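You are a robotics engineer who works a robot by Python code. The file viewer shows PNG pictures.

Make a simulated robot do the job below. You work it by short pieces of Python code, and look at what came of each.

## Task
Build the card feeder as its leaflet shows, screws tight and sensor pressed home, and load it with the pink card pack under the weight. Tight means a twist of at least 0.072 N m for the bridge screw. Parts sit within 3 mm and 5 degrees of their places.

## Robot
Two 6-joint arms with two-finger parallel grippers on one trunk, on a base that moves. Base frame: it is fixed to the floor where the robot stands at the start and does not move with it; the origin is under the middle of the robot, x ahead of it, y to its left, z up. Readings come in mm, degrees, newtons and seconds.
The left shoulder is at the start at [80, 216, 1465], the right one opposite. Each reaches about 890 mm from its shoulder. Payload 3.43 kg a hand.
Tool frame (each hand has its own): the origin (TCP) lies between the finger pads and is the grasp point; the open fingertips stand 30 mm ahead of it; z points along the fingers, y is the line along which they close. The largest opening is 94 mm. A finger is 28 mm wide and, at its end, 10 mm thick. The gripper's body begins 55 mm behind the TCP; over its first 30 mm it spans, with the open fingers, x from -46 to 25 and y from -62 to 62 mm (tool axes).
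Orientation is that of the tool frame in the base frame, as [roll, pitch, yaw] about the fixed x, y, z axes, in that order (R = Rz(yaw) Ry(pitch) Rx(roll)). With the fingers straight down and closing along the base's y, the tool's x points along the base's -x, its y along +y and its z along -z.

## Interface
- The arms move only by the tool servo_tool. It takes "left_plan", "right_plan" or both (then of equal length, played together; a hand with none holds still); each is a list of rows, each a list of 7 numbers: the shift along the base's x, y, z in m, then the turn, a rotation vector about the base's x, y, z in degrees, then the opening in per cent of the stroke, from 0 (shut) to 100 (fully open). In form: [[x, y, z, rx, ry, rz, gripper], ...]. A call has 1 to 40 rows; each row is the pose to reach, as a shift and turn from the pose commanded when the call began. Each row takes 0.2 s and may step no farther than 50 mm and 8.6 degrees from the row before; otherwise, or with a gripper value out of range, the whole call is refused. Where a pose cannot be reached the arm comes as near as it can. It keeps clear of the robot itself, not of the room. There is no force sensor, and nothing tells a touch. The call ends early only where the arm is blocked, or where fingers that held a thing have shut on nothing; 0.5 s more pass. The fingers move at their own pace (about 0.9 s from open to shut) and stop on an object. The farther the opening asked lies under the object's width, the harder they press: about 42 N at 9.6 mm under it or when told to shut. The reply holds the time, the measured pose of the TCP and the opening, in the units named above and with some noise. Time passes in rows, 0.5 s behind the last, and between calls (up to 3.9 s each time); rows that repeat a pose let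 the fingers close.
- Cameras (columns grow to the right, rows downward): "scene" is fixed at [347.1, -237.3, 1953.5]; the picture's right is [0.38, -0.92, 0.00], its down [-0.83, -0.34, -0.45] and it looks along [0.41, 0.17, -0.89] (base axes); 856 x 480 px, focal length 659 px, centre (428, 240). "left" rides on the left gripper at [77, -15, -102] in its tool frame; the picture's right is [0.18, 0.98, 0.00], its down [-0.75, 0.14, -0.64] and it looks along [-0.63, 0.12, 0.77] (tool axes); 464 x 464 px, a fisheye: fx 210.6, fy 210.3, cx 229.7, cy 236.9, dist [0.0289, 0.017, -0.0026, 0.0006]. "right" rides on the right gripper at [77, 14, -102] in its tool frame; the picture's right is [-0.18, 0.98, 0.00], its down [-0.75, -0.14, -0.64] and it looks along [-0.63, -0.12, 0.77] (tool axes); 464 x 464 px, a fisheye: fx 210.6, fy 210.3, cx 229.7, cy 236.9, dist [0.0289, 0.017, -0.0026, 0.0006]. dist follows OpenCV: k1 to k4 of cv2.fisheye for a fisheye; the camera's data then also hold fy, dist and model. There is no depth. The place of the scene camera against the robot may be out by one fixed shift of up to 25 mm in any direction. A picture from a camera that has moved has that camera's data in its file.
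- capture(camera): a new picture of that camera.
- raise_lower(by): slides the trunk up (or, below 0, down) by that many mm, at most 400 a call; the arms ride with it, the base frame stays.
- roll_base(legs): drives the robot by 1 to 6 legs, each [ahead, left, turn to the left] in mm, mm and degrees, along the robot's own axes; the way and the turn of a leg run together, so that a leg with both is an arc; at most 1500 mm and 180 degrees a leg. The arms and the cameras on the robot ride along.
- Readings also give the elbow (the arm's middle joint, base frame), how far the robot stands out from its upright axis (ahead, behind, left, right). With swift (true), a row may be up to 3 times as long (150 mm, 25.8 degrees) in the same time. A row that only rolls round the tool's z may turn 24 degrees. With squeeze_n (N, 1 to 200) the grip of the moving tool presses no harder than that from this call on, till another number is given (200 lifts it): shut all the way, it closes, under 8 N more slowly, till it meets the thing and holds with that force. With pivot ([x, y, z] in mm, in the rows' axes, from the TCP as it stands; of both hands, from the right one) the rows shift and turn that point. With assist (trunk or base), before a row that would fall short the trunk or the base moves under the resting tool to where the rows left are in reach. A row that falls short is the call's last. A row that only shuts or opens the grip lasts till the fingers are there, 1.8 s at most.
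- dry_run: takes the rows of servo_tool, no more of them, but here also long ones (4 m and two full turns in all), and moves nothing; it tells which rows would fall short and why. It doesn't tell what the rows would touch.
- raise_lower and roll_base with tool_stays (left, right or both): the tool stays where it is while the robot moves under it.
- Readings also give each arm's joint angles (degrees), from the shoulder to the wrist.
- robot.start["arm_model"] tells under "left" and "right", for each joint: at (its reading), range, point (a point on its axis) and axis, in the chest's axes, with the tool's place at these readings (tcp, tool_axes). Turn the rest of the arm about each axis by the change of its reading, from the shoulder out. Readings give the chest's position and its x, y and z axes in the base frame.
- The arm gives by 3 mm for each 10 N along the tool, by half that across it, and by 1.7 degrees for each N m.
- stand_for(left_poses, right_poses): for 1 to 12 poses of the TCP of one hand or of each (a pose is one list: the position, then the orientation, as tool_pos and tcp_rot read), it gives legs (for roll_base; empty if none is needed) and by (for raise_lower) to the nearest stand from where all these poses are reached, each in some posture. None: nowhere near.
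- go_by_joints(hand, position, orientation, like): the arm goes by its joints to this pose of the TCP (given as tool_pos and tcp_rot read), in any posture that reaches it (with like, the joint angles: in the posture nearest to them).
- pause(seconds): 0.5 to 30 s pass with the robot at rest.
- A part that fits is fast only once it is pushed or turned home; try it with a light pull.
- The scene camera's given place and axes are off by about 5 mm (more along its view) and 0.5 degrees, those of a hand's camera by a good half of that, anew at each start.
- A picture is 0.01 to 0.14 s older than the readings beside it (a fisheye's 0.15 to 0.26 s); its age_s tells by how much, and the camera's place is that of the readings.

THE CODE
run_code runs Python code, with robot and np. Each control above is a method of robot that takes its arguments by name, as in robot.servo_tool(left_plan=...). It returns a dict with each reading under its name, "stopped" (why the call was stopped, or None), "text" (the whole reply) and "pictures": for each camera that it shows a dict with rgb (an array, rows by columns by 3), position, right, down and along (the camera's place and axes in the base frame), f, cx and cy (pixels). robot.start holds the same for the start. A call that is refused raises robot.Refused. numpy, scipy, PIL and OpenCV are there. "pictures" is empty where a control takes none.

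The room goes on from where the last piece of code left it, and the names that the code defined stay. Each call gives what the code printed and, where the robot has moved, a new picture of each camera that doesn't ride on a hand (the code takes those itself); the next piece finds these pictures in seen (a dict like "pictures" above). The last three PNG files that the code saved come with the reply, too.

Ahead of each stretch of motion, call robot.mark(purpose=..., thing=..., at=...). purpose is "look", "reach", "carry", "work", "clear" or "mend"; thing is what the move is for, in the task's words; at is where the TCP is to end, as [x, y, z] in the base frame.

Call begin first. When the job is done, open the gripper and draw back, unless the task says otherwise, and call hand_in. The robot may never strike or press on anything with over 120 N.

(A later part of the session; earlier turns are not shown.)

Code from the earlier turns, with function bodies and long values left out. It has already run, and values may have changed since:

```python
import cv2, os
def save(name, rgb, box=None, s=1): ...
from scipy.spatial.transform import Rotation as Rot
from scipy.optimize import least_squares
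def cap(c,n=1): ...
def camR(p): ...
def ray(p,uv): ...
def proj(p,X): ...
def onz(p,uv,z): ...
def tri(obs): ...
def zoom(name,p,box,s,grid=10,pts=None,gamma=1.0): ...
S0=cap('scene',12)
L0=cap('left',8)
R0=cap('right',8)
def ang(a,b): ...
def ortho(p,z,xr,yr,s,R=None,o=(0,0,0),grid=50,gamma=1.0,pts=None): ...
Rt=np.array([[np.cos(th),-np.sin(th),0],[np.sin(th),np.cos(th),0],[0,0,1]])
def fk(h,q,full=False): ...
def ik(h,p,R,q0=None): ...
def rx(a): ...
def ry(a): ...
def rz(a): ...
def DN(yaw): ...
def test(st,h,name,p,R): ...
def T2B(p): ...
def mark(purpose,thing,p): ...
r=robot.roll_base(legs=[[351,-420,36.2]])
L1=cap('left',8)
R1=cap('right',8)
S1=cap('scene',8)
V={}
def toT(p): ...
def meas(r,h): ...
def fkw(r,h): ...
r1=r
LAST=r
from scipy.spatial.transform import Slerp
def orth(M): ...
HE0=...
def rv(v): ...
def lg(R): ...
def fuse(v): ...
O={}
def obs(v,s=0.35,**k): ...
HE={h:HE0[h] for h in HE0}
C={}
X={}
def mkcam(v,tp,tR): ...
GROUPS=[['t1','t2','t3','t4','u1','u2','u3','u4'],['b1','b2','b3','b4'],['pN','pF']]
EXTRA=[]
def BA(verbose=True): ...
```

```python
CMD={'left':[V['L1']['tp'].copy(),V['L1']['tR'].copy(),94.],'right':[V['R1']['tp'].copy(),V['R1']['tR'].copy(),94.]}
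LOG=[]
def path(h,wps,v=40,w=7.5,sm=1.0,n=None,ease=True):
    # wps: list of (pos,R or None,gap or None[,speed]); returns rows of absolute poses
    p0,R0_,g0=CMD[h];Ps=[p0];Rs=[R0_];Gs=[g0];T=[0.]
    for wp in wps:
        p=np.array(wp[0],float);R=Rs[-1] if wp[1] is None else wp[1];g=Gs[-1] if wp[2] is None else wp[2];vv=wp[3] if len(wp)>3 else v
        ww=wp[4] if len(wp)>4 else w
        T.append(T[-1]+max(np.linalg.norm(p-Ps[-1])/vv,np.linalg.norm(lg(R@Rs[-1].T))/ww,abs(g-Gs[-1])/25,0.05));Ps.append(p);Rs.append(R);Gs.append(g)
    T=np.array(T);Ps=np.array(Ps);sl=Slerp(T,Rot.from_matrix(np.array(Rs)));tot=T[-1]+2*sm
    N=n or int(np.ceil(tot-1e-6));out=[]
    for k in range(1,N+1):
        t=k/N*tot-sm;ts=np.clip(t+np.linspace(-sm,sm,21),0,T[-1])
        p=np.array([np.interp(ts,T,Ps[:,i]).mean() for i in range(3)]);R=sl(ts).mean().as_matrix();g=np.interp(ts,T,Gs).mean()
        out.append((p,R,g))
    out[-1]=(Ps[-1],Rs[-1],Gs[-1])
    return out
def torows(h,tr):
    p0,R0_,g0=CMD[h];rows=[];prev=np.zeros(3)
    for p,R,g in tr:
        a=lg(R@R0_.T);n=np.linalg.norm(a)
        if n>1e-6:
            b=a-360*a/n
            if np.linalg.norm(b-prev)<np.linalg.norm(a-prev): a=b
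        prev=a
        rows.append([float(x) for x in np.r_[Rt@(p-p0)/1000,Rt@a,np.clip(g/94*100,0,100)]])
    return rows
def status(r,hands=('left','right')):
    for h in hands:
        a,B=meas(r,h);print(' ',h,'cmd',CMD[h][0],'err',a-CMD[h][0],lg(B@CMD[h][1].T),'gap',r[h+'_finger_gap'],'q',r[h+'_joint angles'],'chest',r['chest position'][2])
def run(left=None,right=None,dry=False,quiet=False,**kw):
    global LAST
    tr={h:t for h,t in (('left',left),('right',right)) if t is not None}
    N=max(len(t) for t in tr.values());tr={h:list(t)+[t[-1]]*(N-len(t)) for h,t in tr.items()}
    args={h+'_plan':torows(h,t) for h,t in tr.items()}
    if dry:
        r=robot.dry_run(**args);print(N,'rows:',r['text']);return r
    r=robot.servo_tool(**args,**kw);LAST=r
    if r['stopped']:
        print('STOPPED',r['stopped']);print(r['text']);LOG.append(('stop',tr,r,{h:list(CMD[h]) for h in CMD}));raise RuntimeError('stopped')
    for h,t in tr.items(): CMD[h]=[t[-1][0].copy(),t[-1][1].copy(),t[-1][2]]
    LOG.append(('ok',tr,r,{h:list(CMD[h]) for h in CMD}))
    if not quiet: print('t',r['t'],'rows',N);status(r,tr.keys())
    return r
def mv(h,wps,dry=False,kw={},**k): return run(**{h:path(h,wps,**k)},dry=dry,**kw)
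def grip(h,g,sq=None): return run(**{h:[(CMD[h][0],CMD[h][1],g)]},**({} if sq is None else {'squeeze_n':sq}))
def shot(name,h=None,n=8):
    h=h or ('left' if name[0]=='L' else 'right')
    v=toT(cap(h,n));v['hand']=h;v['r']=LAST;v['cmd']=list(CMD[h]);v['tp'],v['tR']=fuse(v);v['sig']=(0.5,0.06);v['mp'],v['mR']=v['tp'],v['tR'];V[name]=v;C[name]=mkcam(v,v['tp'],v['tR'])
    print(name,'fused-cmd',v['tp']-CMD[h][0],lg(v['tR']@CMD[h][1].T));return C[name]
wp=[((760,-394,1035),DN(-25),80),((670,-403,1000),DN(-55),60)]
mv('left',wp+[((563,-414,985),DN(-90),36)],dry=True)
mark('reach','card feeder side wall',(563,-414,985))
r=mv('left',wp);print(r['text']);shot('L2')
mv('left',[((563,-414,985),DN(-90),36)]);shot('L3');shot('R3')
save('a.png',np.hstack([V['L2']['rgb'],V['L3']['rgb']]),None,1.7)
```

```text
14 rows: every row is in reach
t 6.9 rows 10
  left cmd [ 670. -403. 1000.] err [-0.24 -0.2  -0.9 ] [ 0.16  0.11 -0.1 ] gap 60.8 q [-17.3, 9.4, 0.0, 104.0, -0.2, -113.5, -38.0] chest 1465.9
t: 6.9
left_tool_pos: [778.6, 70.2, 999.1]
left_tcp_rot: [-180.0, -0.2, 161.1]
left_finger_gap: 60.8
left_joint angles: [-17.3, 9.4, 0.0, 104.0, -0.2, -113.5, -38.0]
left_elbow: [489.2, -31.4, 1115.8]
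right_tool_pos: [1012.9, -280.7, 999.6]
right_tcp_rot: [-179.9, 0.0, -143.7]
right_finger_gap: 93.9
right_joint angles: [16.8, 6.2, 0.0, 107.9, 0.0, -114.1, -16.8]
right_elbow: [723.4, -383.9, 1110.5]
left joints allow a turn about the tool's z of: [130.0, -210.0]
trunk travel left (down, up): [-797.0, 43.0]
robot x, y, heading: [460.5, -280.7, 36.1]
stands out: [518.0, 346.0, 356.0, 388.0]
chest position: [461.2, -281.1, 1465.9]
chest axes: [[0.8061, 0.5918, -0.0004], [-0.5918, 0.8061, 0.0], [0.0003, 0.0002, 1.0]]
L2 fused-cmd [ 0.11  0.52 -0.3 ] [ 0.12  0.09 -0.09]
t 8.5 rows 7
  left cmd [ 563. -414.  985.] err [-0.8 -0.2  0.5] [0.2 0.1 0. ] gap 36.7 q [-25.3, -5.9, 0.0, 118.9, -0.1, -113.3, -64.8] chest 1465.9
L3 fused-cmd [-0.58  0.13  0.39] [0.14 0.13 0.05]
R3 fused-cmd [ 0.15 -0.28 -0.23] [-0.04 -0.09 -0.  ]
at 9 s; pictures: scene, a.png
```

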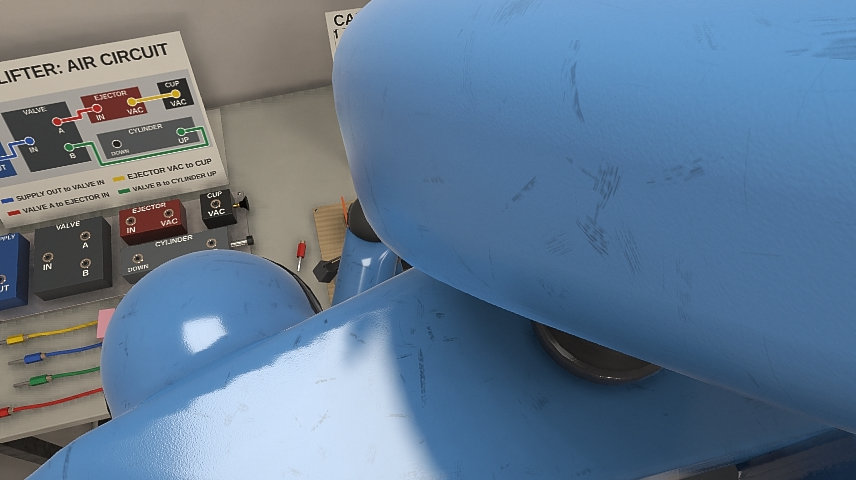

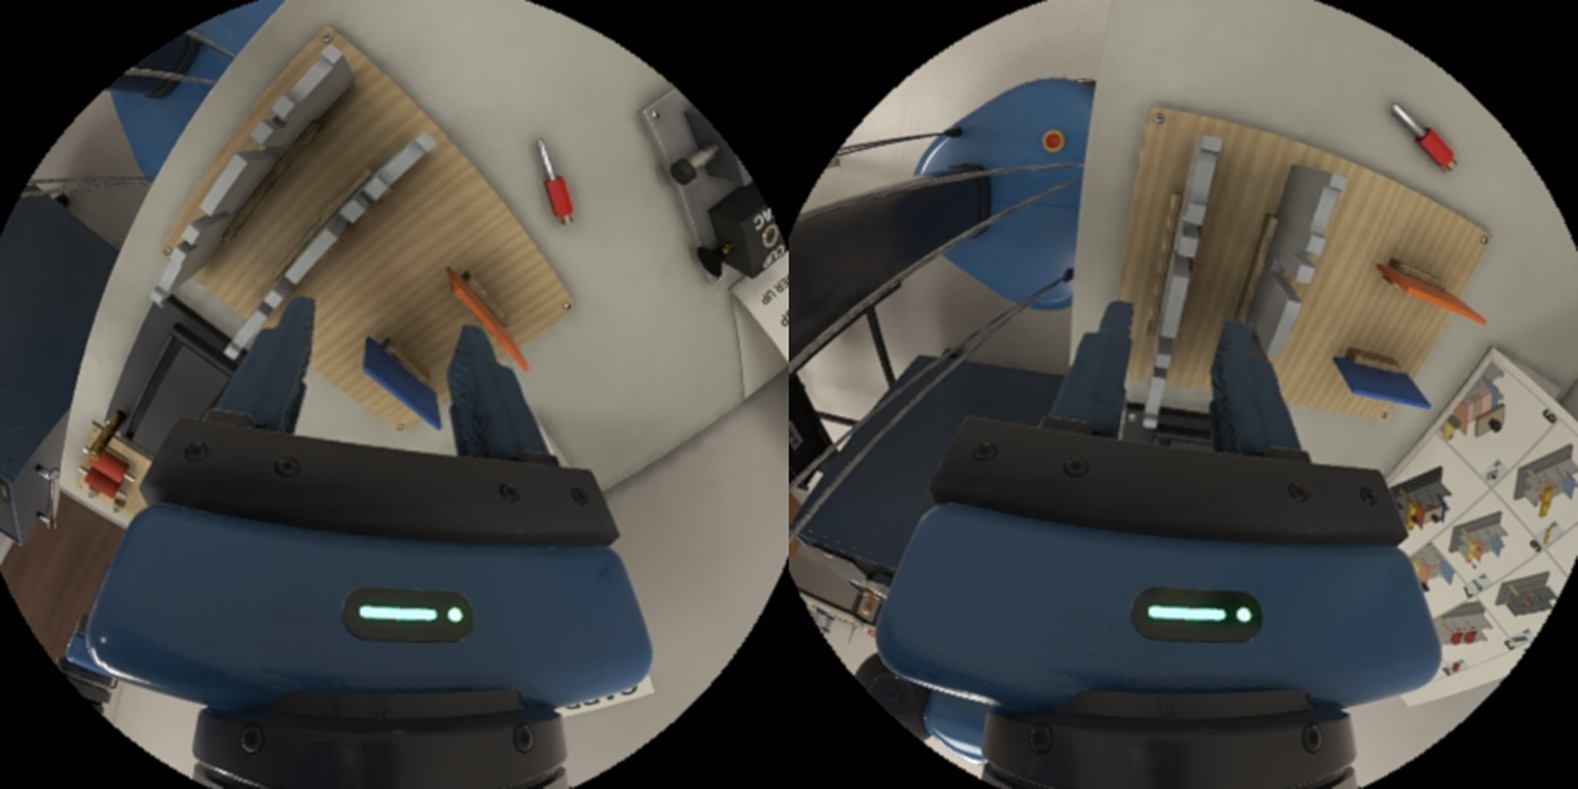

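```python
def montage(name,items,rad=9,s=14,cols=6,gamma=.8):
    tiles=[]
    for v,n in items:
        uv=proj(C[v],X[n]) if isinstance(n,str) else np.array(n,float);c=np.round(uv).astype(int)
        src=np.pad(V[v]['f32'],((40,40),(40,40),(0,0)))
        if c.min()<-20 or c[0]>src.shape[1]-60 or c[1]>src.shape[0]-60: continue
        t=src[c[1]+40-rad:c[1]+41+rad,c[0]+40-rad:c[0]+41+rad]
        t=cv2.resize(np.clip(255*(t/255)**gamma,0,255).astype(np.uint8),None,fx=s,fy=s,interpolation=cv2.INTER_CUBIC).copy()
        for i in range(-rad,rad+1):
            for j in range(-rad,rad+1):
                if i%2==0 and j%2==0: cv2.circle(t,(int((i+rad+.5)*s),int((j+rad+.5)*s)),2 if i==j==0 else 0,(0,255,255),-1)
        cv2.drawMarker(t,tuple(int(a) for a in (uv-c+rad+.5)*s),(255,0,255),cv2.MARKER_CROSS,9,1)
        cv2.putText(t,'%s %s %.1f %.1f'%(v,n if isinstance(n,str) else '',*uv),(3,14),0,0.5,(255,255,0),1);t[-1]=0;t[:,-1]=0;tiles.append(t)
    while len(tiles)%cols: tiles.append(np.zeros_like(tiles[0]))
    save(name,np.vstack([np.hstack(tiles[i:i+cols]) for i in range(0,len(tiles),cols)]))
montage('a.png',[(v,n) for v in ('L2','L3') for n in ('t1','t2','t3','t4','b1','oF','oN','bF','bN')])
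I3=np.eye(3)
def top(v,z,xr,yr,s=6,grid=10,**k): return ortho(C[v],z,xr,yr,s,R=I3,grid=grid,**k)
save('b.png',np.vstack([top(v,918,(545,645),(-515,-315),7) for v in ('L2','L3')]))
```

```text
at 9 s; pictures: a.png, b.png
```

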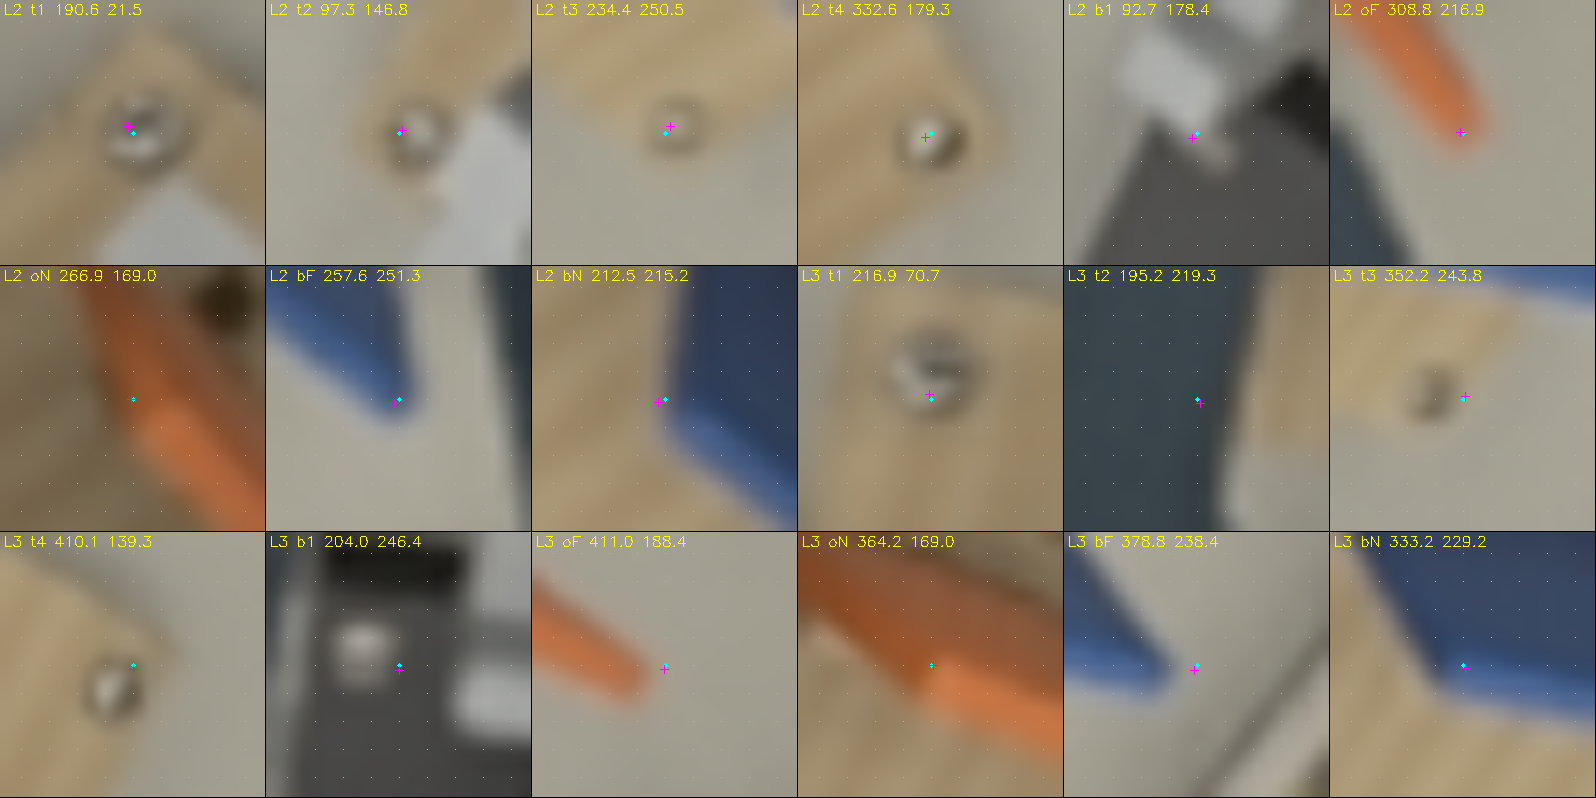

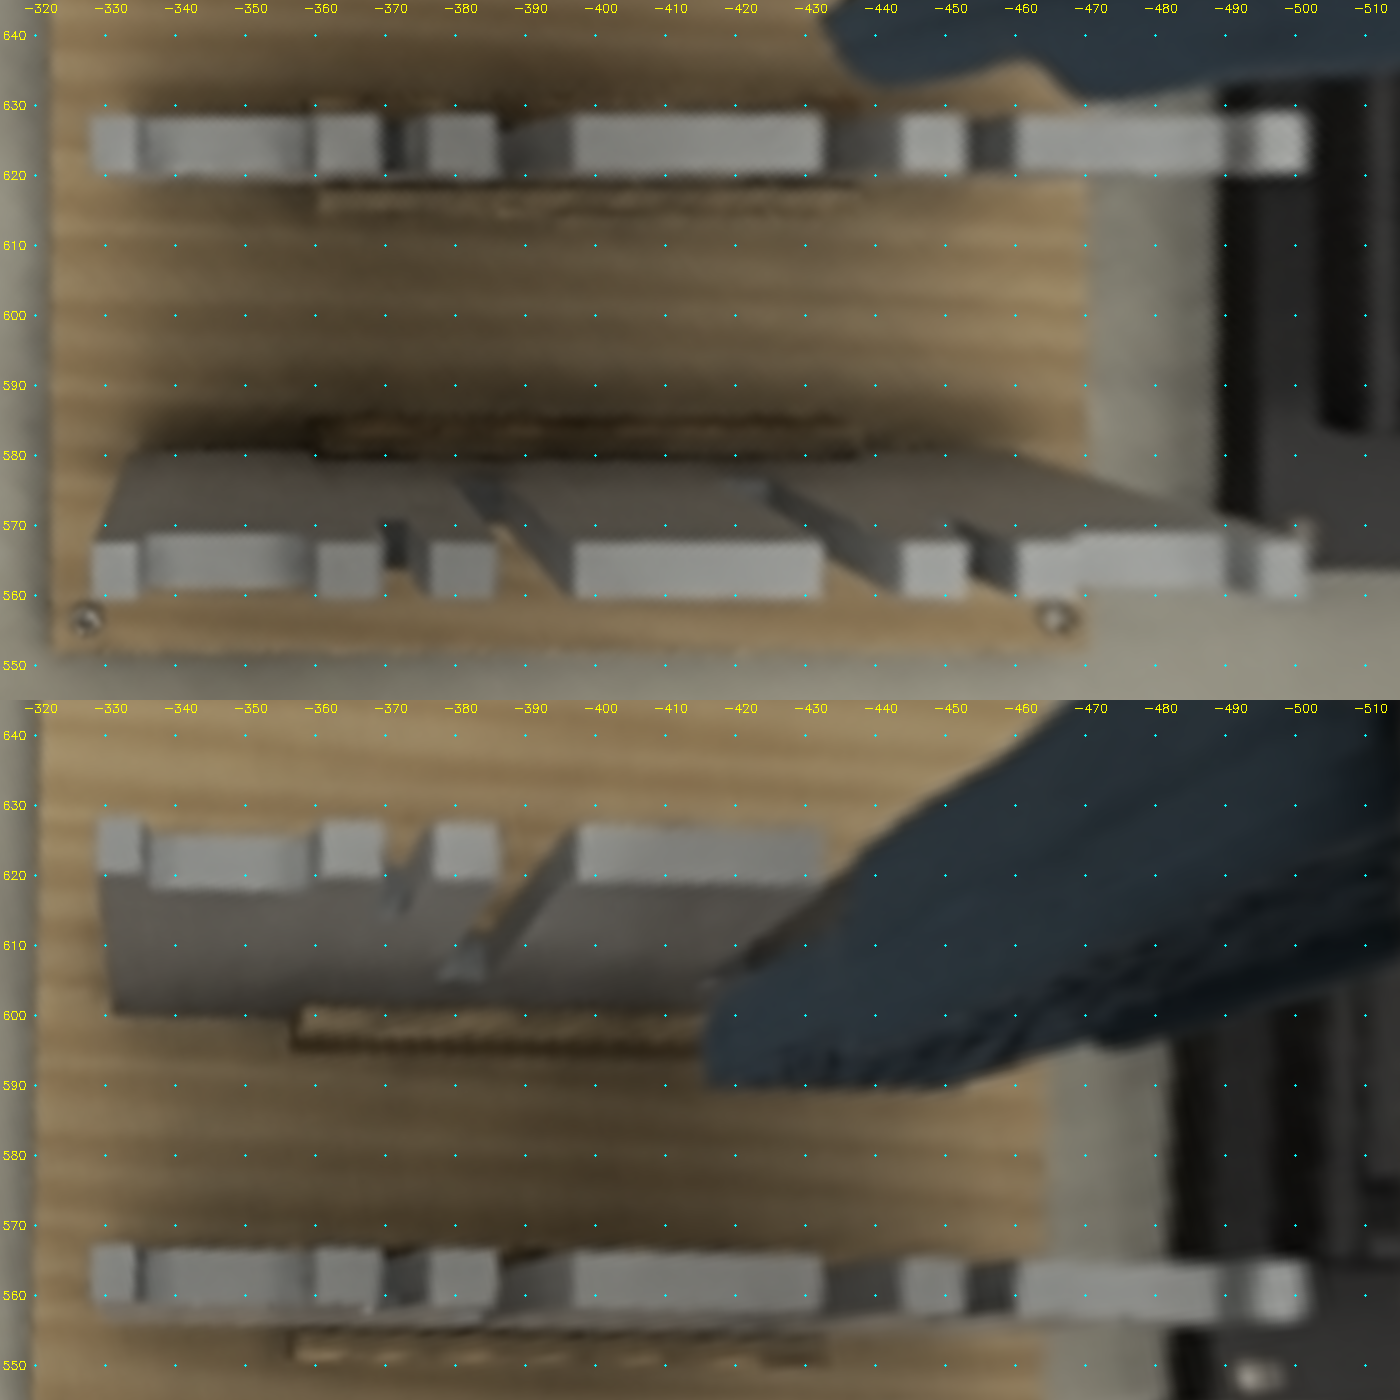

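```python
obs('L2',t1=(191.7,22),t2=(98.2,147.2),t3=(234.9,250.7),t4=(333,179.6),oF=(309.5,217.3),oN=(268.1,170.1),bF=(258.3,251.6),bN=(213.5,216.5))
obs('L3',t1=(217.4,69.2),t3=(349.6,243.6),t4=(408.6,140.7),b1=(201.4,245.1),oF=(409.6,189.6),oN=(363.4,170.2),bF=(376.9,238.6),bN=(331.1,229.9))
def oobs(v,z,x1,y1,s,sg=0.3,**k):
    for n,(a,b) in k.items(): O[(v,n)]=(proj(C[v],(x1-b/s,y1-a/s,z)),sg)
oobs('L2',918,645,-315,7,nA=(115,570),nB=(348,571),nC=(464,571),nM=(699,571),nD=(935,571),nE=(1283,570),fA=(114,143),fB=(348,146),fC=(463,146),fM=(699,144),fD=(933,143),fE=(1283,143))
oobs('L3',918,745,-315,7,nA=(114,1273),nB=(348,1277),nC=(464,1277),nM=(699,1281),nD=(933,1285),nE=(1280,1291),fA=(119,845),fB=(352,849),fC=(465,850))
def zp(x0,y0,s,a,b):return (x0+a/s-.5,y0+b/s-.5)
obs('S0',**{n:zp(305,180,8,*p) for n,p in dict(nA=(274,997),nB=(426,961),nC=(504,944),nM=(655,910),nD=(807,876),nE=(1030,826),fB=(374,708),fC=(446,692),fM=(596,660),fD=(746,627),fE=(964,581)).items()})
obs('L0',**{n:zp(90,105,7,*p) for n,p in dict(nB=(566,432),fB=(718,660),fC=(656,686)).items()})
GROUPS+= [['nB','nC','nM','nD','fB','fC','fM','fD'],['nA','nE','fA','fE'],['oF','oN'],['bF','bN']]
BA()
def toolcam(v):
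    return mkcam(V[v],np.zeros(3),np.eye(3))
save('a.png',np.vstack([ortho(toolcam(v),30,(-20,20),(-65,65),9,R=I3,grid=5,gamma=.6) for v in ('L1','L2','L3','R0')]))
```

```text
HE L [ 0.43  2.48 -2.31 -0.35 -0.05 -0.12] [0.78 0.79 2.17 0.11 0.11 0.13] 
HE R [-0.16 -0.27  3.07 -0.01 -0.02  0.27] [1.5  1.76 2.19 0.17 0.21 0.17] cost 45.7 128
L0 [ 0.05  0.   -0.08 -0.    0.   -0.03] rms 0.21 []
L1 [ 0.18  0.2   0.13  0.   -0.   -0.02] rms 0.12 []
L2 [-1.19 -0.06 -0.01  0.01  0.04 -0.08] rms 0.13 []
L3 [ 0.62 -0.15  0.04 -0.03 -0.05  0.61] rms 0.2 []
R1 [ 0.01 -0.01 -0.11  0.   -0.   -0.01] rms 0.08 []
S0 [ 0.21 17.17 13.09 -0.19  0.2  -0.01] rms 0.14 []
t1 [ 534.65 -319.64  853.04] [0.71 0.69 2.32]
t2 [ 534.55 -506.58  853.05] [0.9  1.06 2.32]
t3 [ 791.19 -505.98  853.  ] [0.96 0.99 2.32]
t4 [ 791.11 -319.12  853.04] [0.8  0.73 2.32]
b1 [ 551.26 -548.3   859.59] [0.97 1.18 2.37]
b2 [ 551.93 -739.71  859.58] [1.28 1.57 2.37]
b3 [ 674.51 -739.61  859.58] [1.31 1.55 2.37]
b4 [ 673.99 -547.98  859.57] [0.96 1.11 2.37]
u1 [ 534.85 -782.08  853.04] [1.36 1.7  2.32]
u2 [ 535.29 -969.53  853.02] [1.73 2.37 2.32]
u4 [ 721.48 -781.41  853.03] [1.48 1.69 2.32]
pN [ 563.34 -710.53  922.21] [1.19 1.48 2.33]
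pF [ 663.18 -710.41  922.18] [1.27 1.46 2.33]
brL [ 678.77 -794.87  870.31] [1.66 1.71 3.02]
brC [ 678.86 -845.25  870.23] [2.16 2.01 4.06]
brR [ 679.5  -896.07  868.98] [ 5.05  4.62 10.43]
sen [ 672.1  -934.02  898.87] [4.95 5.89 9.69]
sN [ 563.82 -935.87  872.37] [1.64 2.42 3.08]
sF [ 609.24 -938.3   867.34] [1.82 2.82 4.06]
oF [ 778.93 -372.62  904.93] [0.8  0.74 2.31]
oN [ 697.98 -372.91  904.97] [0.7  0.69 2.31]
bF [ 778.23 -452.61  904.45] [0.86 0.88 2.32]
bN [ 698.38 -453.35  904.48] [0.77 0.85 2.31]
nA [ 562.94 -330.86  920.42] [0.68 0.66 2.3 ]
nB [ 562.81 -363.73  920.83] [0.69 0.71 2.28]
nC [ 562.94 -380.05  920.84] [0.7  0.74 2.28]
nM [ 562.86 -413.07  920.84] [0.73 0.81 2.28]
nD [ 562.79 -446.16  920.82] [0.77 0.9  2.28]
nE [ 562.74 -495.39  920.42] [0.84 1.04 2.3 ]
fA [ 623.25 -330.79  920.47] [0.67 0.64 2.3 ]
fB [ 622.89 -363.69  920.9 ] [0.69 0.68 2.28]
fC [ 622.85 -379.72  920.89] [0.7  0.71 2.28]
fM [ 622.96 -413.03  920.86] [0.74 0.79 2.28]
fD [ 623.09 -446.04  920.84] [0.78 0.87 2.28]
fE [ 623.07 -495.39  920.45] [0.85 1.01 2.3 ]
at 9 s; pictures: a.png
```

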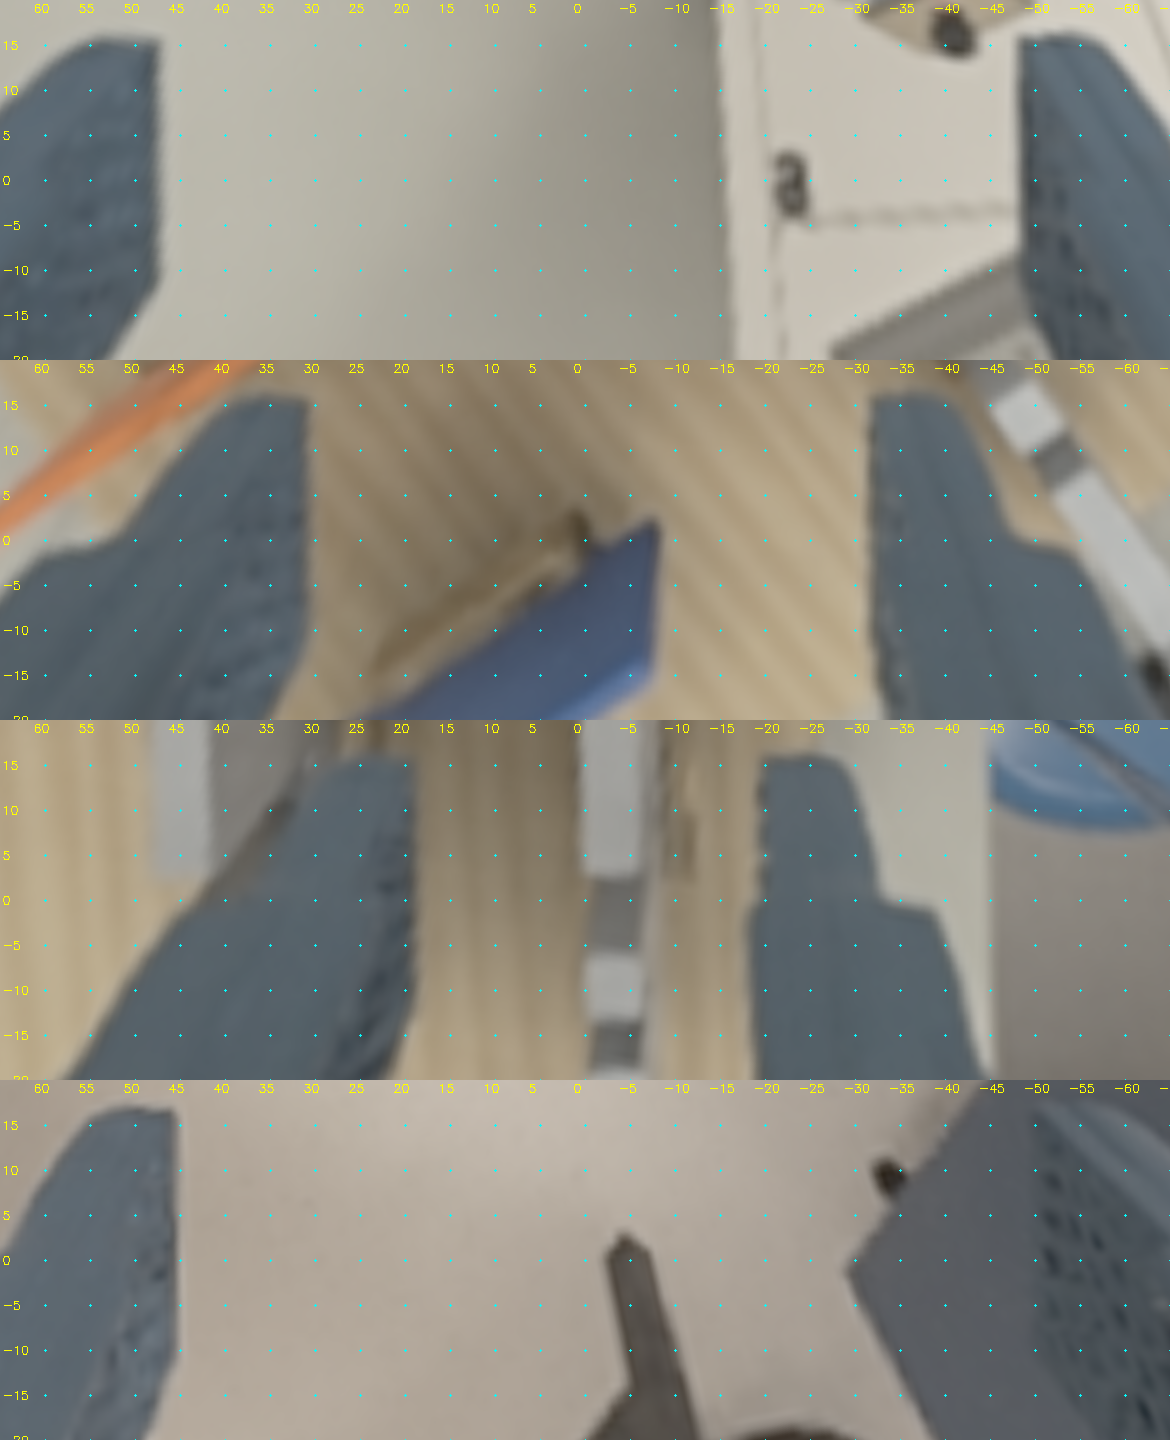

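```python
shot('L3b')
print(V['L3b']['age_s'],V['L3']['age_s'],V['L3b']['position'],V['L3']['position'])
g=lambda v:cv2.cvtColor(V[v]['rgb'],cv2.COLOR_RGB2GRAY)
ks=[n for v,n in O if v=='L3'];p0=np.array([O[('L3',n)][0] for n in ks],np.float32)
p1,_,_=cv2.calcOpticalFlowPyrLK(g('L3'),g('L3b'),p0,None,winSize=(15,15),maxLevel=1)
print(dict(zip(ks,(p1-p0).round(2).tolist())))
ks=[n for v,n in O if v=='R1'];p0=np.array([O[('R1',n)][0] for n in ks],np.float32)
p1,_,_=cv2.calcOpticalFlowPyrLK(g('R1'),g('R3'),p0,None,winSize=(15,15),maxLevel=1)
print((p1-p0).T)
```

```text
L3b fused-cmd [-0.58  0.13  0.39] [0.14 0.13 0.05]
0.185 0.185 [ 547.61 -336.6  1087.  ] [ 547.61 -336.6  1087.  ]
{'t1': [0.05999999865889549, -0.05000000074505806], 't3': [-0.019999999552965164, -0.1899999976158142], 't4': [-0.07999999821186066, -0.07000000029802322], 'b1': [-0.019999999552965164, -0.029999999329447746], 'oF': [-0.36000001430511475, -0.1599999964237213], 'oN': [-0.029999999329447746, -0.36000001430511475], 'bF': [-0.05000000074505806, -0.019999999552965164], 'bN': [0.0, -0.20000000298023224], 'nA': [0.14000000059604645, 0.07000000029802322], 'nB': [0.05000000074505806, 0.07000000029802322], 'nC': [0.05999999865889549, 0.03999999910593033], 'nM': [-0.3199999928474426, 1.590000033378601], 'nD': [0.03999999910593033, -0.009999999776482582], 'nE': [0.009999999776482582, 0.03999999910593033], 'fA': [-0.18000000715255737, -0.029999999329447746], 'fB': [-0.14000000059604645, -0.009999999776482582], 'fC': [-0.11999999731779099, -0.05999999865889549]}
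[[ 0.13  0.18  0.06  0.21  0.07  0.11  0.2   0.14  0.28  0.14  0.28  0.18  0.24  0.18]
 [-0.06  0.    0.03 -0.02 -0.12 -0.1  -0.07 -0.18 -0.02 -0.06 -0.01 -0.08 -0.04 -0.09]]
at 9 s; pictures: none, as the robot has not moved
```

```python
def rest(s=0.5):
    global LAST
    LAST=robot.pause(seconds=s);LOG.append(('pause',None,LAST,{h:list(CMD[h]) for h in CMD}));return LAST
r=rest();print(r['t']);status(r)
shot('L3b')
ks=[n for v,n in O if v=='L3'];p0=np.array([O[('L3',n)][0] for n in ks],np.float32)
p1,_,_=cv2.calcOpticalFlowPyrLK(g('L3'),g('L3b'),p0,None,winSize=(15,15),maxLevel=1)
print(ks,(p1-p0).T)
```

```text
9.0
  left cmd [ 563. -414.  985.] err [-0.3  -0.19  0.6 ] [0.1 0.1 0.2] gap 36.7 q [-25.2, -5.8, 0.0, 118.9, 0.0, -113.3, -64.7] chest 1465.9
  right cmd [ 650.57 -823.92  999.41] err [ 0.71 -0.72  0.39] [-0.07 -0.07  0.01] gap 93.9 q [16.8, 6.2, 0.0, 107.9, 0.0, -114.1, -16.8] chest 1465.9
L3b fused-cmd [-0.04  0.13  0.48] [0.07 0.17 0.22]
['t1', 't3', 't4', 'b1', 'oF', 'oN', 'bF', 'bN', 'nA', 'nB', 'nC', 'nM', 'nD', 'nE', 'fA', 'fB', 'fC'] [[ 2.1   3.63  2.89  2.51  3.08  3.18  3.58  3.27  2.21  2.67  2.86  1.42  3.11  3.3   2.4   2.73  2.63]
 [ 0.11 -0.35 -1.14 -0.09 -1.15 -0.7  -0.38 -0.42 -0.26 -0.11 -0.54  6.95  0.05  0.24 -0.79 -0.87 -0.55]]
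at 9 s; pictures: scene
```

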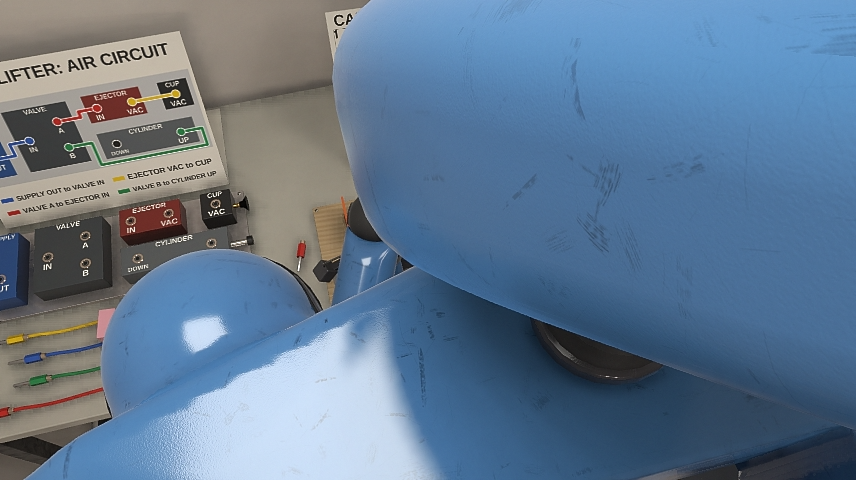

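```python
for n,uv in zip(ks,p1):
    if n!='nM': O[('L3b',n)]=(uv.astype(float),0.3)
for k in [k for k in O if k[0]=='L3']: del O[k]
V['L2']['sig']=(4,0.7);V['L3']['sig']=(4,.7)
V['L3b']['tp']=(V['L3b']['mp']+V['L3']['mp'])/2;V['L3b']['tR']=orth(V['L3b']['mR']+V['L3']['mR']);V['L3b']['sig']=(0.3,0.05)
V['R1']['tp']=(V['R1']['tp']+V['R3']['tp'])/2;V['R1']['tR']=orth(V['R1']['tR']+V['R3']['tR']);V['R1']['sig']=(0.3,0.05)
BA()
save('a.png',np.vstack([ortho(toolcam(v),30,(-20,20),(-65,65),9,R=I3,grid=5,gamma=.6) for v in ('L1','L3b','R1')]))
save('b.png',np.vstack([top(v,X['nM'][2],(545,645),(-515,-315),7) for v in ('L2','L3b')]))
```

```text
HE L [-1.53  3.18 -2.09 -0.15 -0.13 -0.2 ] [0.72 0.72 2.09 0.11 0.12 0.13] 
HE R [-2.46 -0.25  2.69  0.   -0.12  0.19] [1.51 1.71 2.11 0.17 0.21 0.16] cost 23.9 126
L0 [ 0.24  0.15 -0.09  0.02 -0.02 -0.02] rms 0.22 []
L1 [-0.18 -0.02  0.22 -0.01  0.02 -0.01] rms 0.11 []
L2 [-0.7   0.26  0.45  0.22 -0.09 -0.03] rms 0.12 []
L3b [-0.05 -0.05 -0.02 -0.01  0.01  0.02] rms 0.17 []
R1 [ 0.03 -0.   -0.03 -0.   -0.   -0.01] rms 0.09 []
S0 [ 0.8  13.74 10.88 -0.13  0.08  0.14] rms 0.15 []
t1 [ 536.8  -321.22  853.95] [0.6  0.57 2.25]
t2 [ 536.98 -507.6   853.97] [0.83 0.98 2.25]
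t3 [ 793.47 -506.34  853.95] [0.91 0.92 2.25]
t4 [ 792.76 -319.97  853.96] [0.75 0.66 2.25]
b1 [ 553.34 -549.08  860.48] [0.9  1.1  2.29]
b2 [ 554.8  -740.15  860.47] [1.23 1.5  2.29]
b3 [ 677.16 -739.8   860.47] [1.28 1.49 2.29]
b4 [ 676.31 -548.61  860.46] [0.9  1.05 2.29]
u1 [ 537.85 -782.42  853.96] [1.32 1.64 2.25]
u2 [ 538.59 -969.33  853.94] [1.7  2.3  2.25]
u4 [ 724.19 -781.43  853.96] [1.45 1.63 2.25]
pN [ 565.98 -711.08  923.06] [1.15 1.42 2.25]
pF [ 665.59 -710.7   923.04] [1.25 1.4  2.26]
brL [ 681.48 -794.94  871.2 ] [1.64 1.65 2.96]
brC [ 681.75 -845.27  870.93] [2.16 1.96 4.03]
brR [ 682.95 -896.43  868.7 ] [ 5.19  4.69 10.65]
sen [ 674.22 -932.93  901.25] [4.86 5.71 9.41]
sN [ 566.92 -935.61  873.52] [1.62 2.37 3.02]
sF [ 612.15 -937.83  868.81] [1.8  2.78 4.02]
oF [ 780.7  -373.27  905.55] [0.75 0.67 2.23]
oN [ 699.98 -373.84  905.62] [0.62 0.6  2.22]
bF [ 780.21 -453.04  905.44] [0.81 0.81 2.23]
bN [ 700.37 -454.01  905.42] [0.7  0.77 2.23]
nA [ 564.81 -332.3   920.75] [0.59 0.55 2.23]
nB [ 564.84 -365.12  921.17] [0.59 0.6  2.22]
nC [ 565.   -381.25  921.17] [0.61 0.64 2.22]
nM [ 565.04 -414.31  921.17] [0.67 0.74 2.22]
nD [ 565.07 -447.43  921.17] [0.68 0.82 2.22]
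nE [ 565.21 -496.62  920.79] [0.75 0.97 2.23]
fA [ 625.05 -332.03  920.78] [0.61 0.54 2.24]
fB [ 624.8  -364.8   921.21] [0.63 0.58 2.22]
fC [ 624.78 -380.93  921.21] [0.64 0.61 2.22]
fM [ 625.05 -414.19  921.19] [0.69 0.71 2.22]
fD [ 625.25 -447.17  921.18] [0.73 0.79 2.22]
fE [ 625.33 -496.46  920.79] [0.8  0.94 2.23]
at 9 s; pictures: a.png, b.png
```

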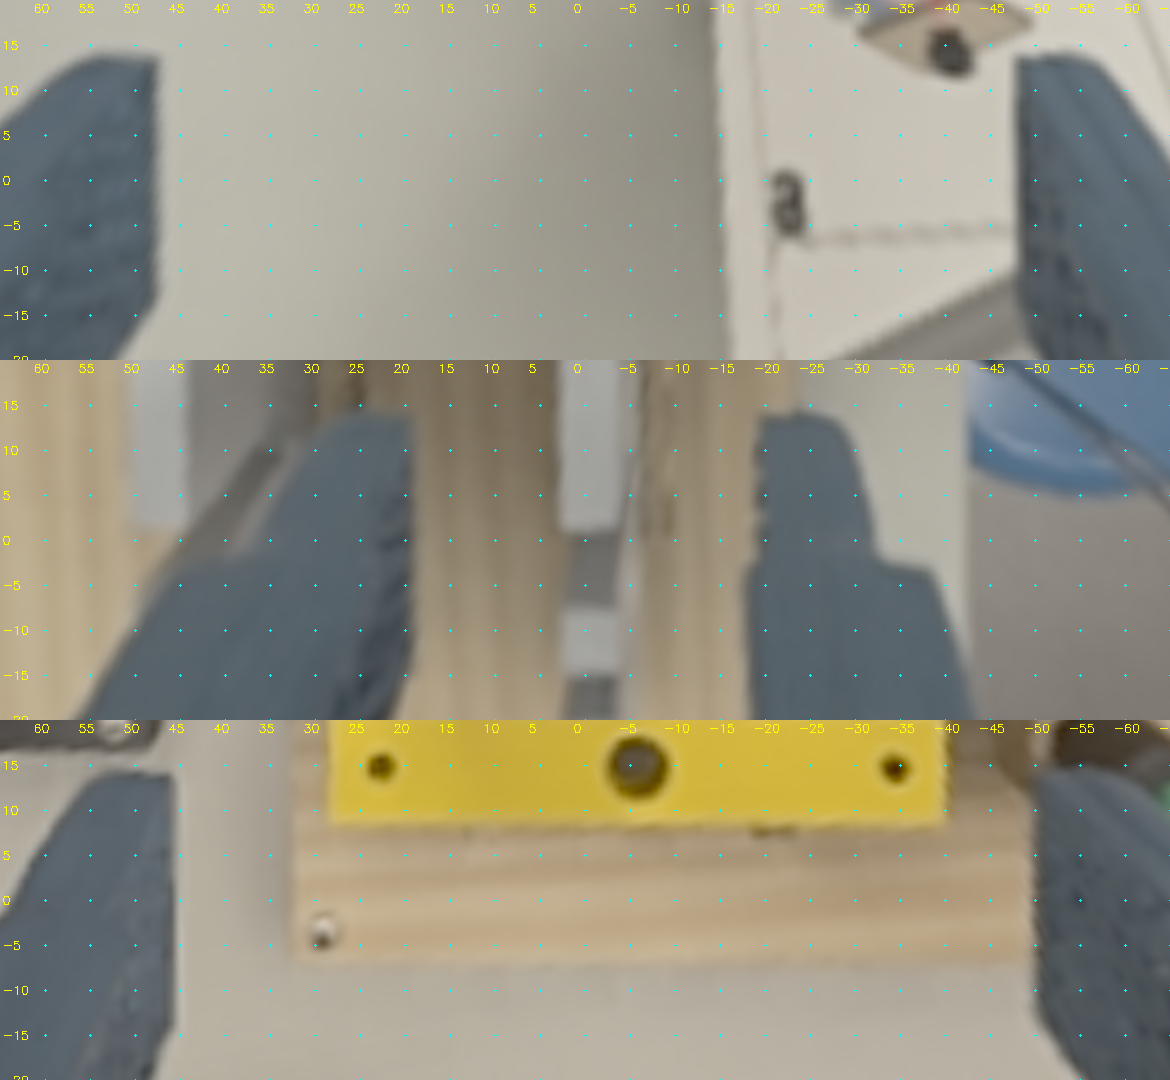

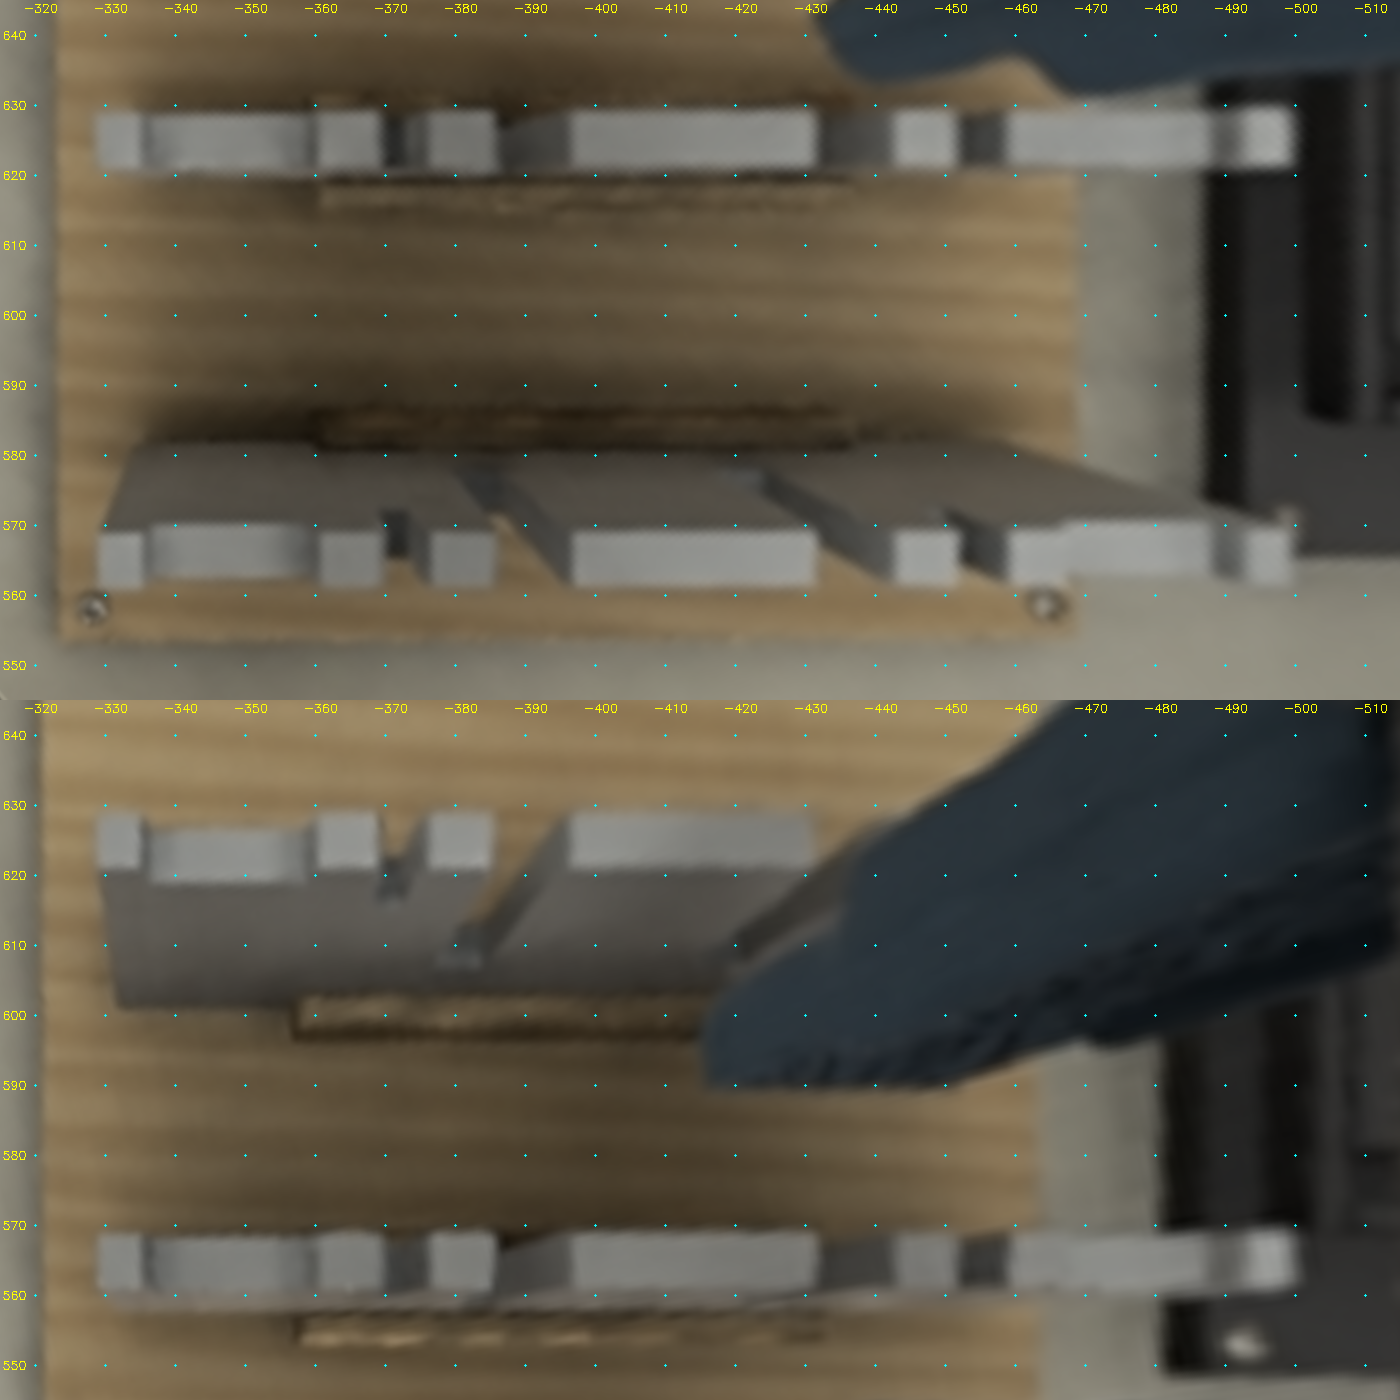

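```python
TIP={}
for h,v,off,pp in (('left','L1',0,[(158,57),(158,297),(1016,57),(1020,300)]),('right','R1',720,[(175,774),(176,1022),(1034,770),(1035,1020)])):
    TIP[h]=np.array([proj(toolcam(v),(20-(b-off)/9,65-a/9,30)) for a,b in pp])
TIPX=np.array([[13.7,47.7,30],[-13.7,47.7,30],[13.7,-47.7,30],[-13.7,-47.7,30]])
def tipres():
    return np.concatenate([((proj(toolcam(v),TIPX)-TIP[h])/np.array([[.3,.5],[.3,1],[.3,.5],[.3,1]])).ravel() for h,v in (('left','L1'),('right','R1'))])
EXTRA[:]=[tipres]
BA()
save('a.png',np.vstack([top(v,866,(545,690),(-755,-535),5,gamma=.55) for v in ('R1','S0')]))
```

```text
HE L [-1.69  3.34 -1.95 -0.18 -0.11 -0.24] [0.36 0.33 0.37 0.09 0.1  0.09] 
HE R [-2.89  1.97  2.88  0.04 -0.16  0.14] [0.53 0.47 0.41 0.16 0.2  0.11] cost 27.1 142
L0 [ 0.29 -0.11 -0.06  0.   -0.02 -0.02] rms 0.22 []
L1 [-0.38  0.07  0.17  0.    0.03 -0.01] rms 0.12 []
L2 [-0.89  0.33  0.52  0.22 -0.12 -0.02] rms 0.12 []
L3b [-0.01  0.07  0.01 -0.01  0.01  0.03] rms 0.17 []
R1 [ 0.04 -0.06 -0.05 -0.   -0.01 -0.01] rms 0.09 []
S0 [ 1.6  12.92  7.03 -0.1   0.02  0.19] rms 0.15 []
t1 [ 537.13 -321.19  854.62] [0.41 0.41 0.67]
t2 [ 537.47 -506.92  854.63] [0.51 0.61 0.67]
t3 [ 793.18 -505.53  854.61] [0.65 0.56 0.67]
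t4 [ 792.38 -319.72  854.63] [0.62 0.51 0.67]
b1 [ 553.76 -548.17  861.25] [0.58 0.68 0.75]
b2 [ 555.42 -738.47  861.24] [0.59 0.54 0.75]
b3 [ 677.29 -738.01  861.25] [0.7  0.54 0.76]
b4 [ 676.33 -547.73  861.23] [0.6  0.59 0.75]
u1 [ 538.58 -780.57  854.63] [0.62 0.56 0.67]
u2 [ 539.46 -966.82  854.61] [0.75 0.92 0.67]
u4 [ 724.28 -779.43  854.63] [0.84 0.59 0.68]
pN [ 566.49 -709.55  923.68] [0.46 0.58 0.78]
pF [ 665.63 -709.06  923.67] [0.62 0.55 0.78]
brL [ 681.55 -792.9   872.16] [1.12 0.54 1.99]
brC [ 681.83 -842.98  871.97] [1.74 0.92 3.38]
brR [ 683.06 -893.88  869.79] [ 5.06  4.24 10.45]
sen [ 674.77 -930.66  901.42] [4.42 5.27 8.8 ]
sN [ 567.65 -933.18  874.14] [0.68 1.31 2.08]
sF [ 612.74 -935.39  869.42] [1.   1.94 3.33]
oF [ 780.42 -372.92  905.99] [0.62 0.43 0.72]
oN [ 699.87 -373.54  906.06] [0.46 0.38 0.72]
bF [ 779.97 -452.48  905.86] [0.61 0.48 0.73]
bN [ 700.32 -453.5   905.84] [0.48 0.45 0.72]
nA [ 565.03 -332.27  921.19] [0.36 0.36 0.76]
nB [ 565.08 -364.98  921.59] [0.34 0.37 0.73]
nC [ 565.26 -381.05  921.59] [0.34 0.4  0.74]
nM [ 565.33 -414.    921.59] [0.4  0.49 0.74]
nD [ 565.38 -447.    921.58] [0.35 0.53 0.73]
nE [ 565.57 -495.99  921.22] [0.39 0.65 0.75]
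fA [ 625.09 -331.94  921.21] [0.43 0.36 0.76]
fB [ 624.87 -364.61  921.63] [0.41 0.36 0.74]
fC [ 624.86 -380.69  921.62] [0.41 0.38 0.74]
fM [ 625.15 -413.84  921.61] [0.45 0.47 0.74]
fD [ 625.38 -446.71  921.59] [0.46 0.53 0.74]
fE [ 625.5  -495.8   921.23] [0.49 0.63 0.76]
at 9 s; pictures: a.png
```

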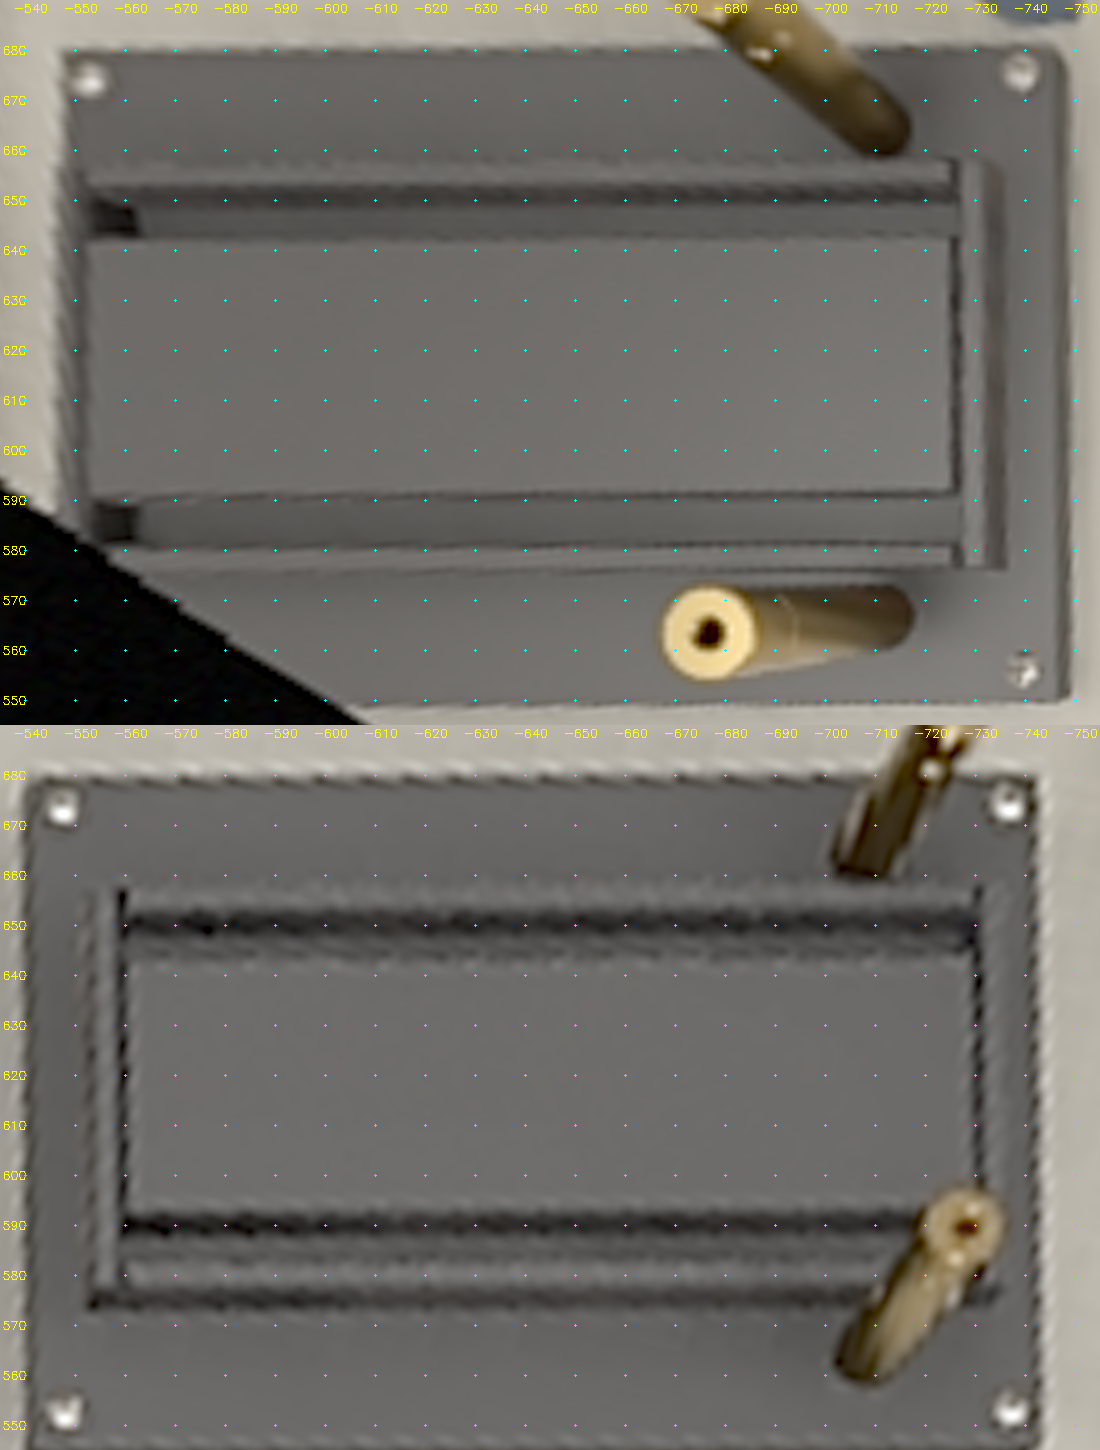

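```python
def recmd(h,dp,dr):
    CMD[h][0]=CMD[h][0]+np.array(dp,float);CMD[h][1]=rv(np.array(dr,float))@CMD[h][1]
recmd('left',(-0.13,0.2,0.15),(0.08,0.1,0.04));recmd('right',(0.3,-0.3,0),(-0.03,-0.05,0))
mark('reach','side wall',(565.3,-414.1,919))
mv('left',[((565.3,-414.1,960),DN(-89.8),None),((565.3,-414.1,919),None,None)],v=25)
grip('left',0,25)
mark('carry','side wall',(645.7,-643.1,926))
mv('left',[((565.3,-414.1,950),None,None,20),((572,-450,990),None,None),((598,-560,995),None,None),((645.7,-625,975),DN(-89.7),None),((645.7,-643.1,965),None,None,25),((645.7,-643.1,946),None,None,15)])
rest();shot('L4');shot('R4')
save('a.png',np.hstack([V['L4']['rgb'],V['R4']['rgb']]),None,1.7)
```

```text
t 10.4 rows 5
  left cmd [ 565.3 -414.1  919. ] err [-3.21  0.6   1.  ] [ 0.1 -0.2 -0. ] gap 36.7 q [-25.2, -7.7, 0.0, 108.6, -0.1, -100.9, -64.7] chest 1465.9
t 12.0 rows 1
  left cmd [ 565.3 -414.1  919. ] err [-2.77  0.53  0.9 ] [ 0.1 -0.2 -0. ] gap 11.9 q [-25.2, -7.5, 0.0, 108.5, -0.1, -100.9, -64.8] chest 1465.9
t 14.7 rows 12
  left cmd [ 645.7 -643.1  946. ] err [ 1.19  0.74 13.2 ] [-0.1 -0.6  0. ] gap 7.4 q [-45.1, 25.8, 0.0, 72.3, -0.3, -97.8, -44.8] chest 1465.5
L4 fused-cmd [ 0.53 -0.89 13.5 ] [-0.24 -0.58  0.03]
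R4 fused-cmd [-2.28  0.87  1.23] [-0.02 -0.14 -0.03]
at 16 s; pictures: scene, a.png
```

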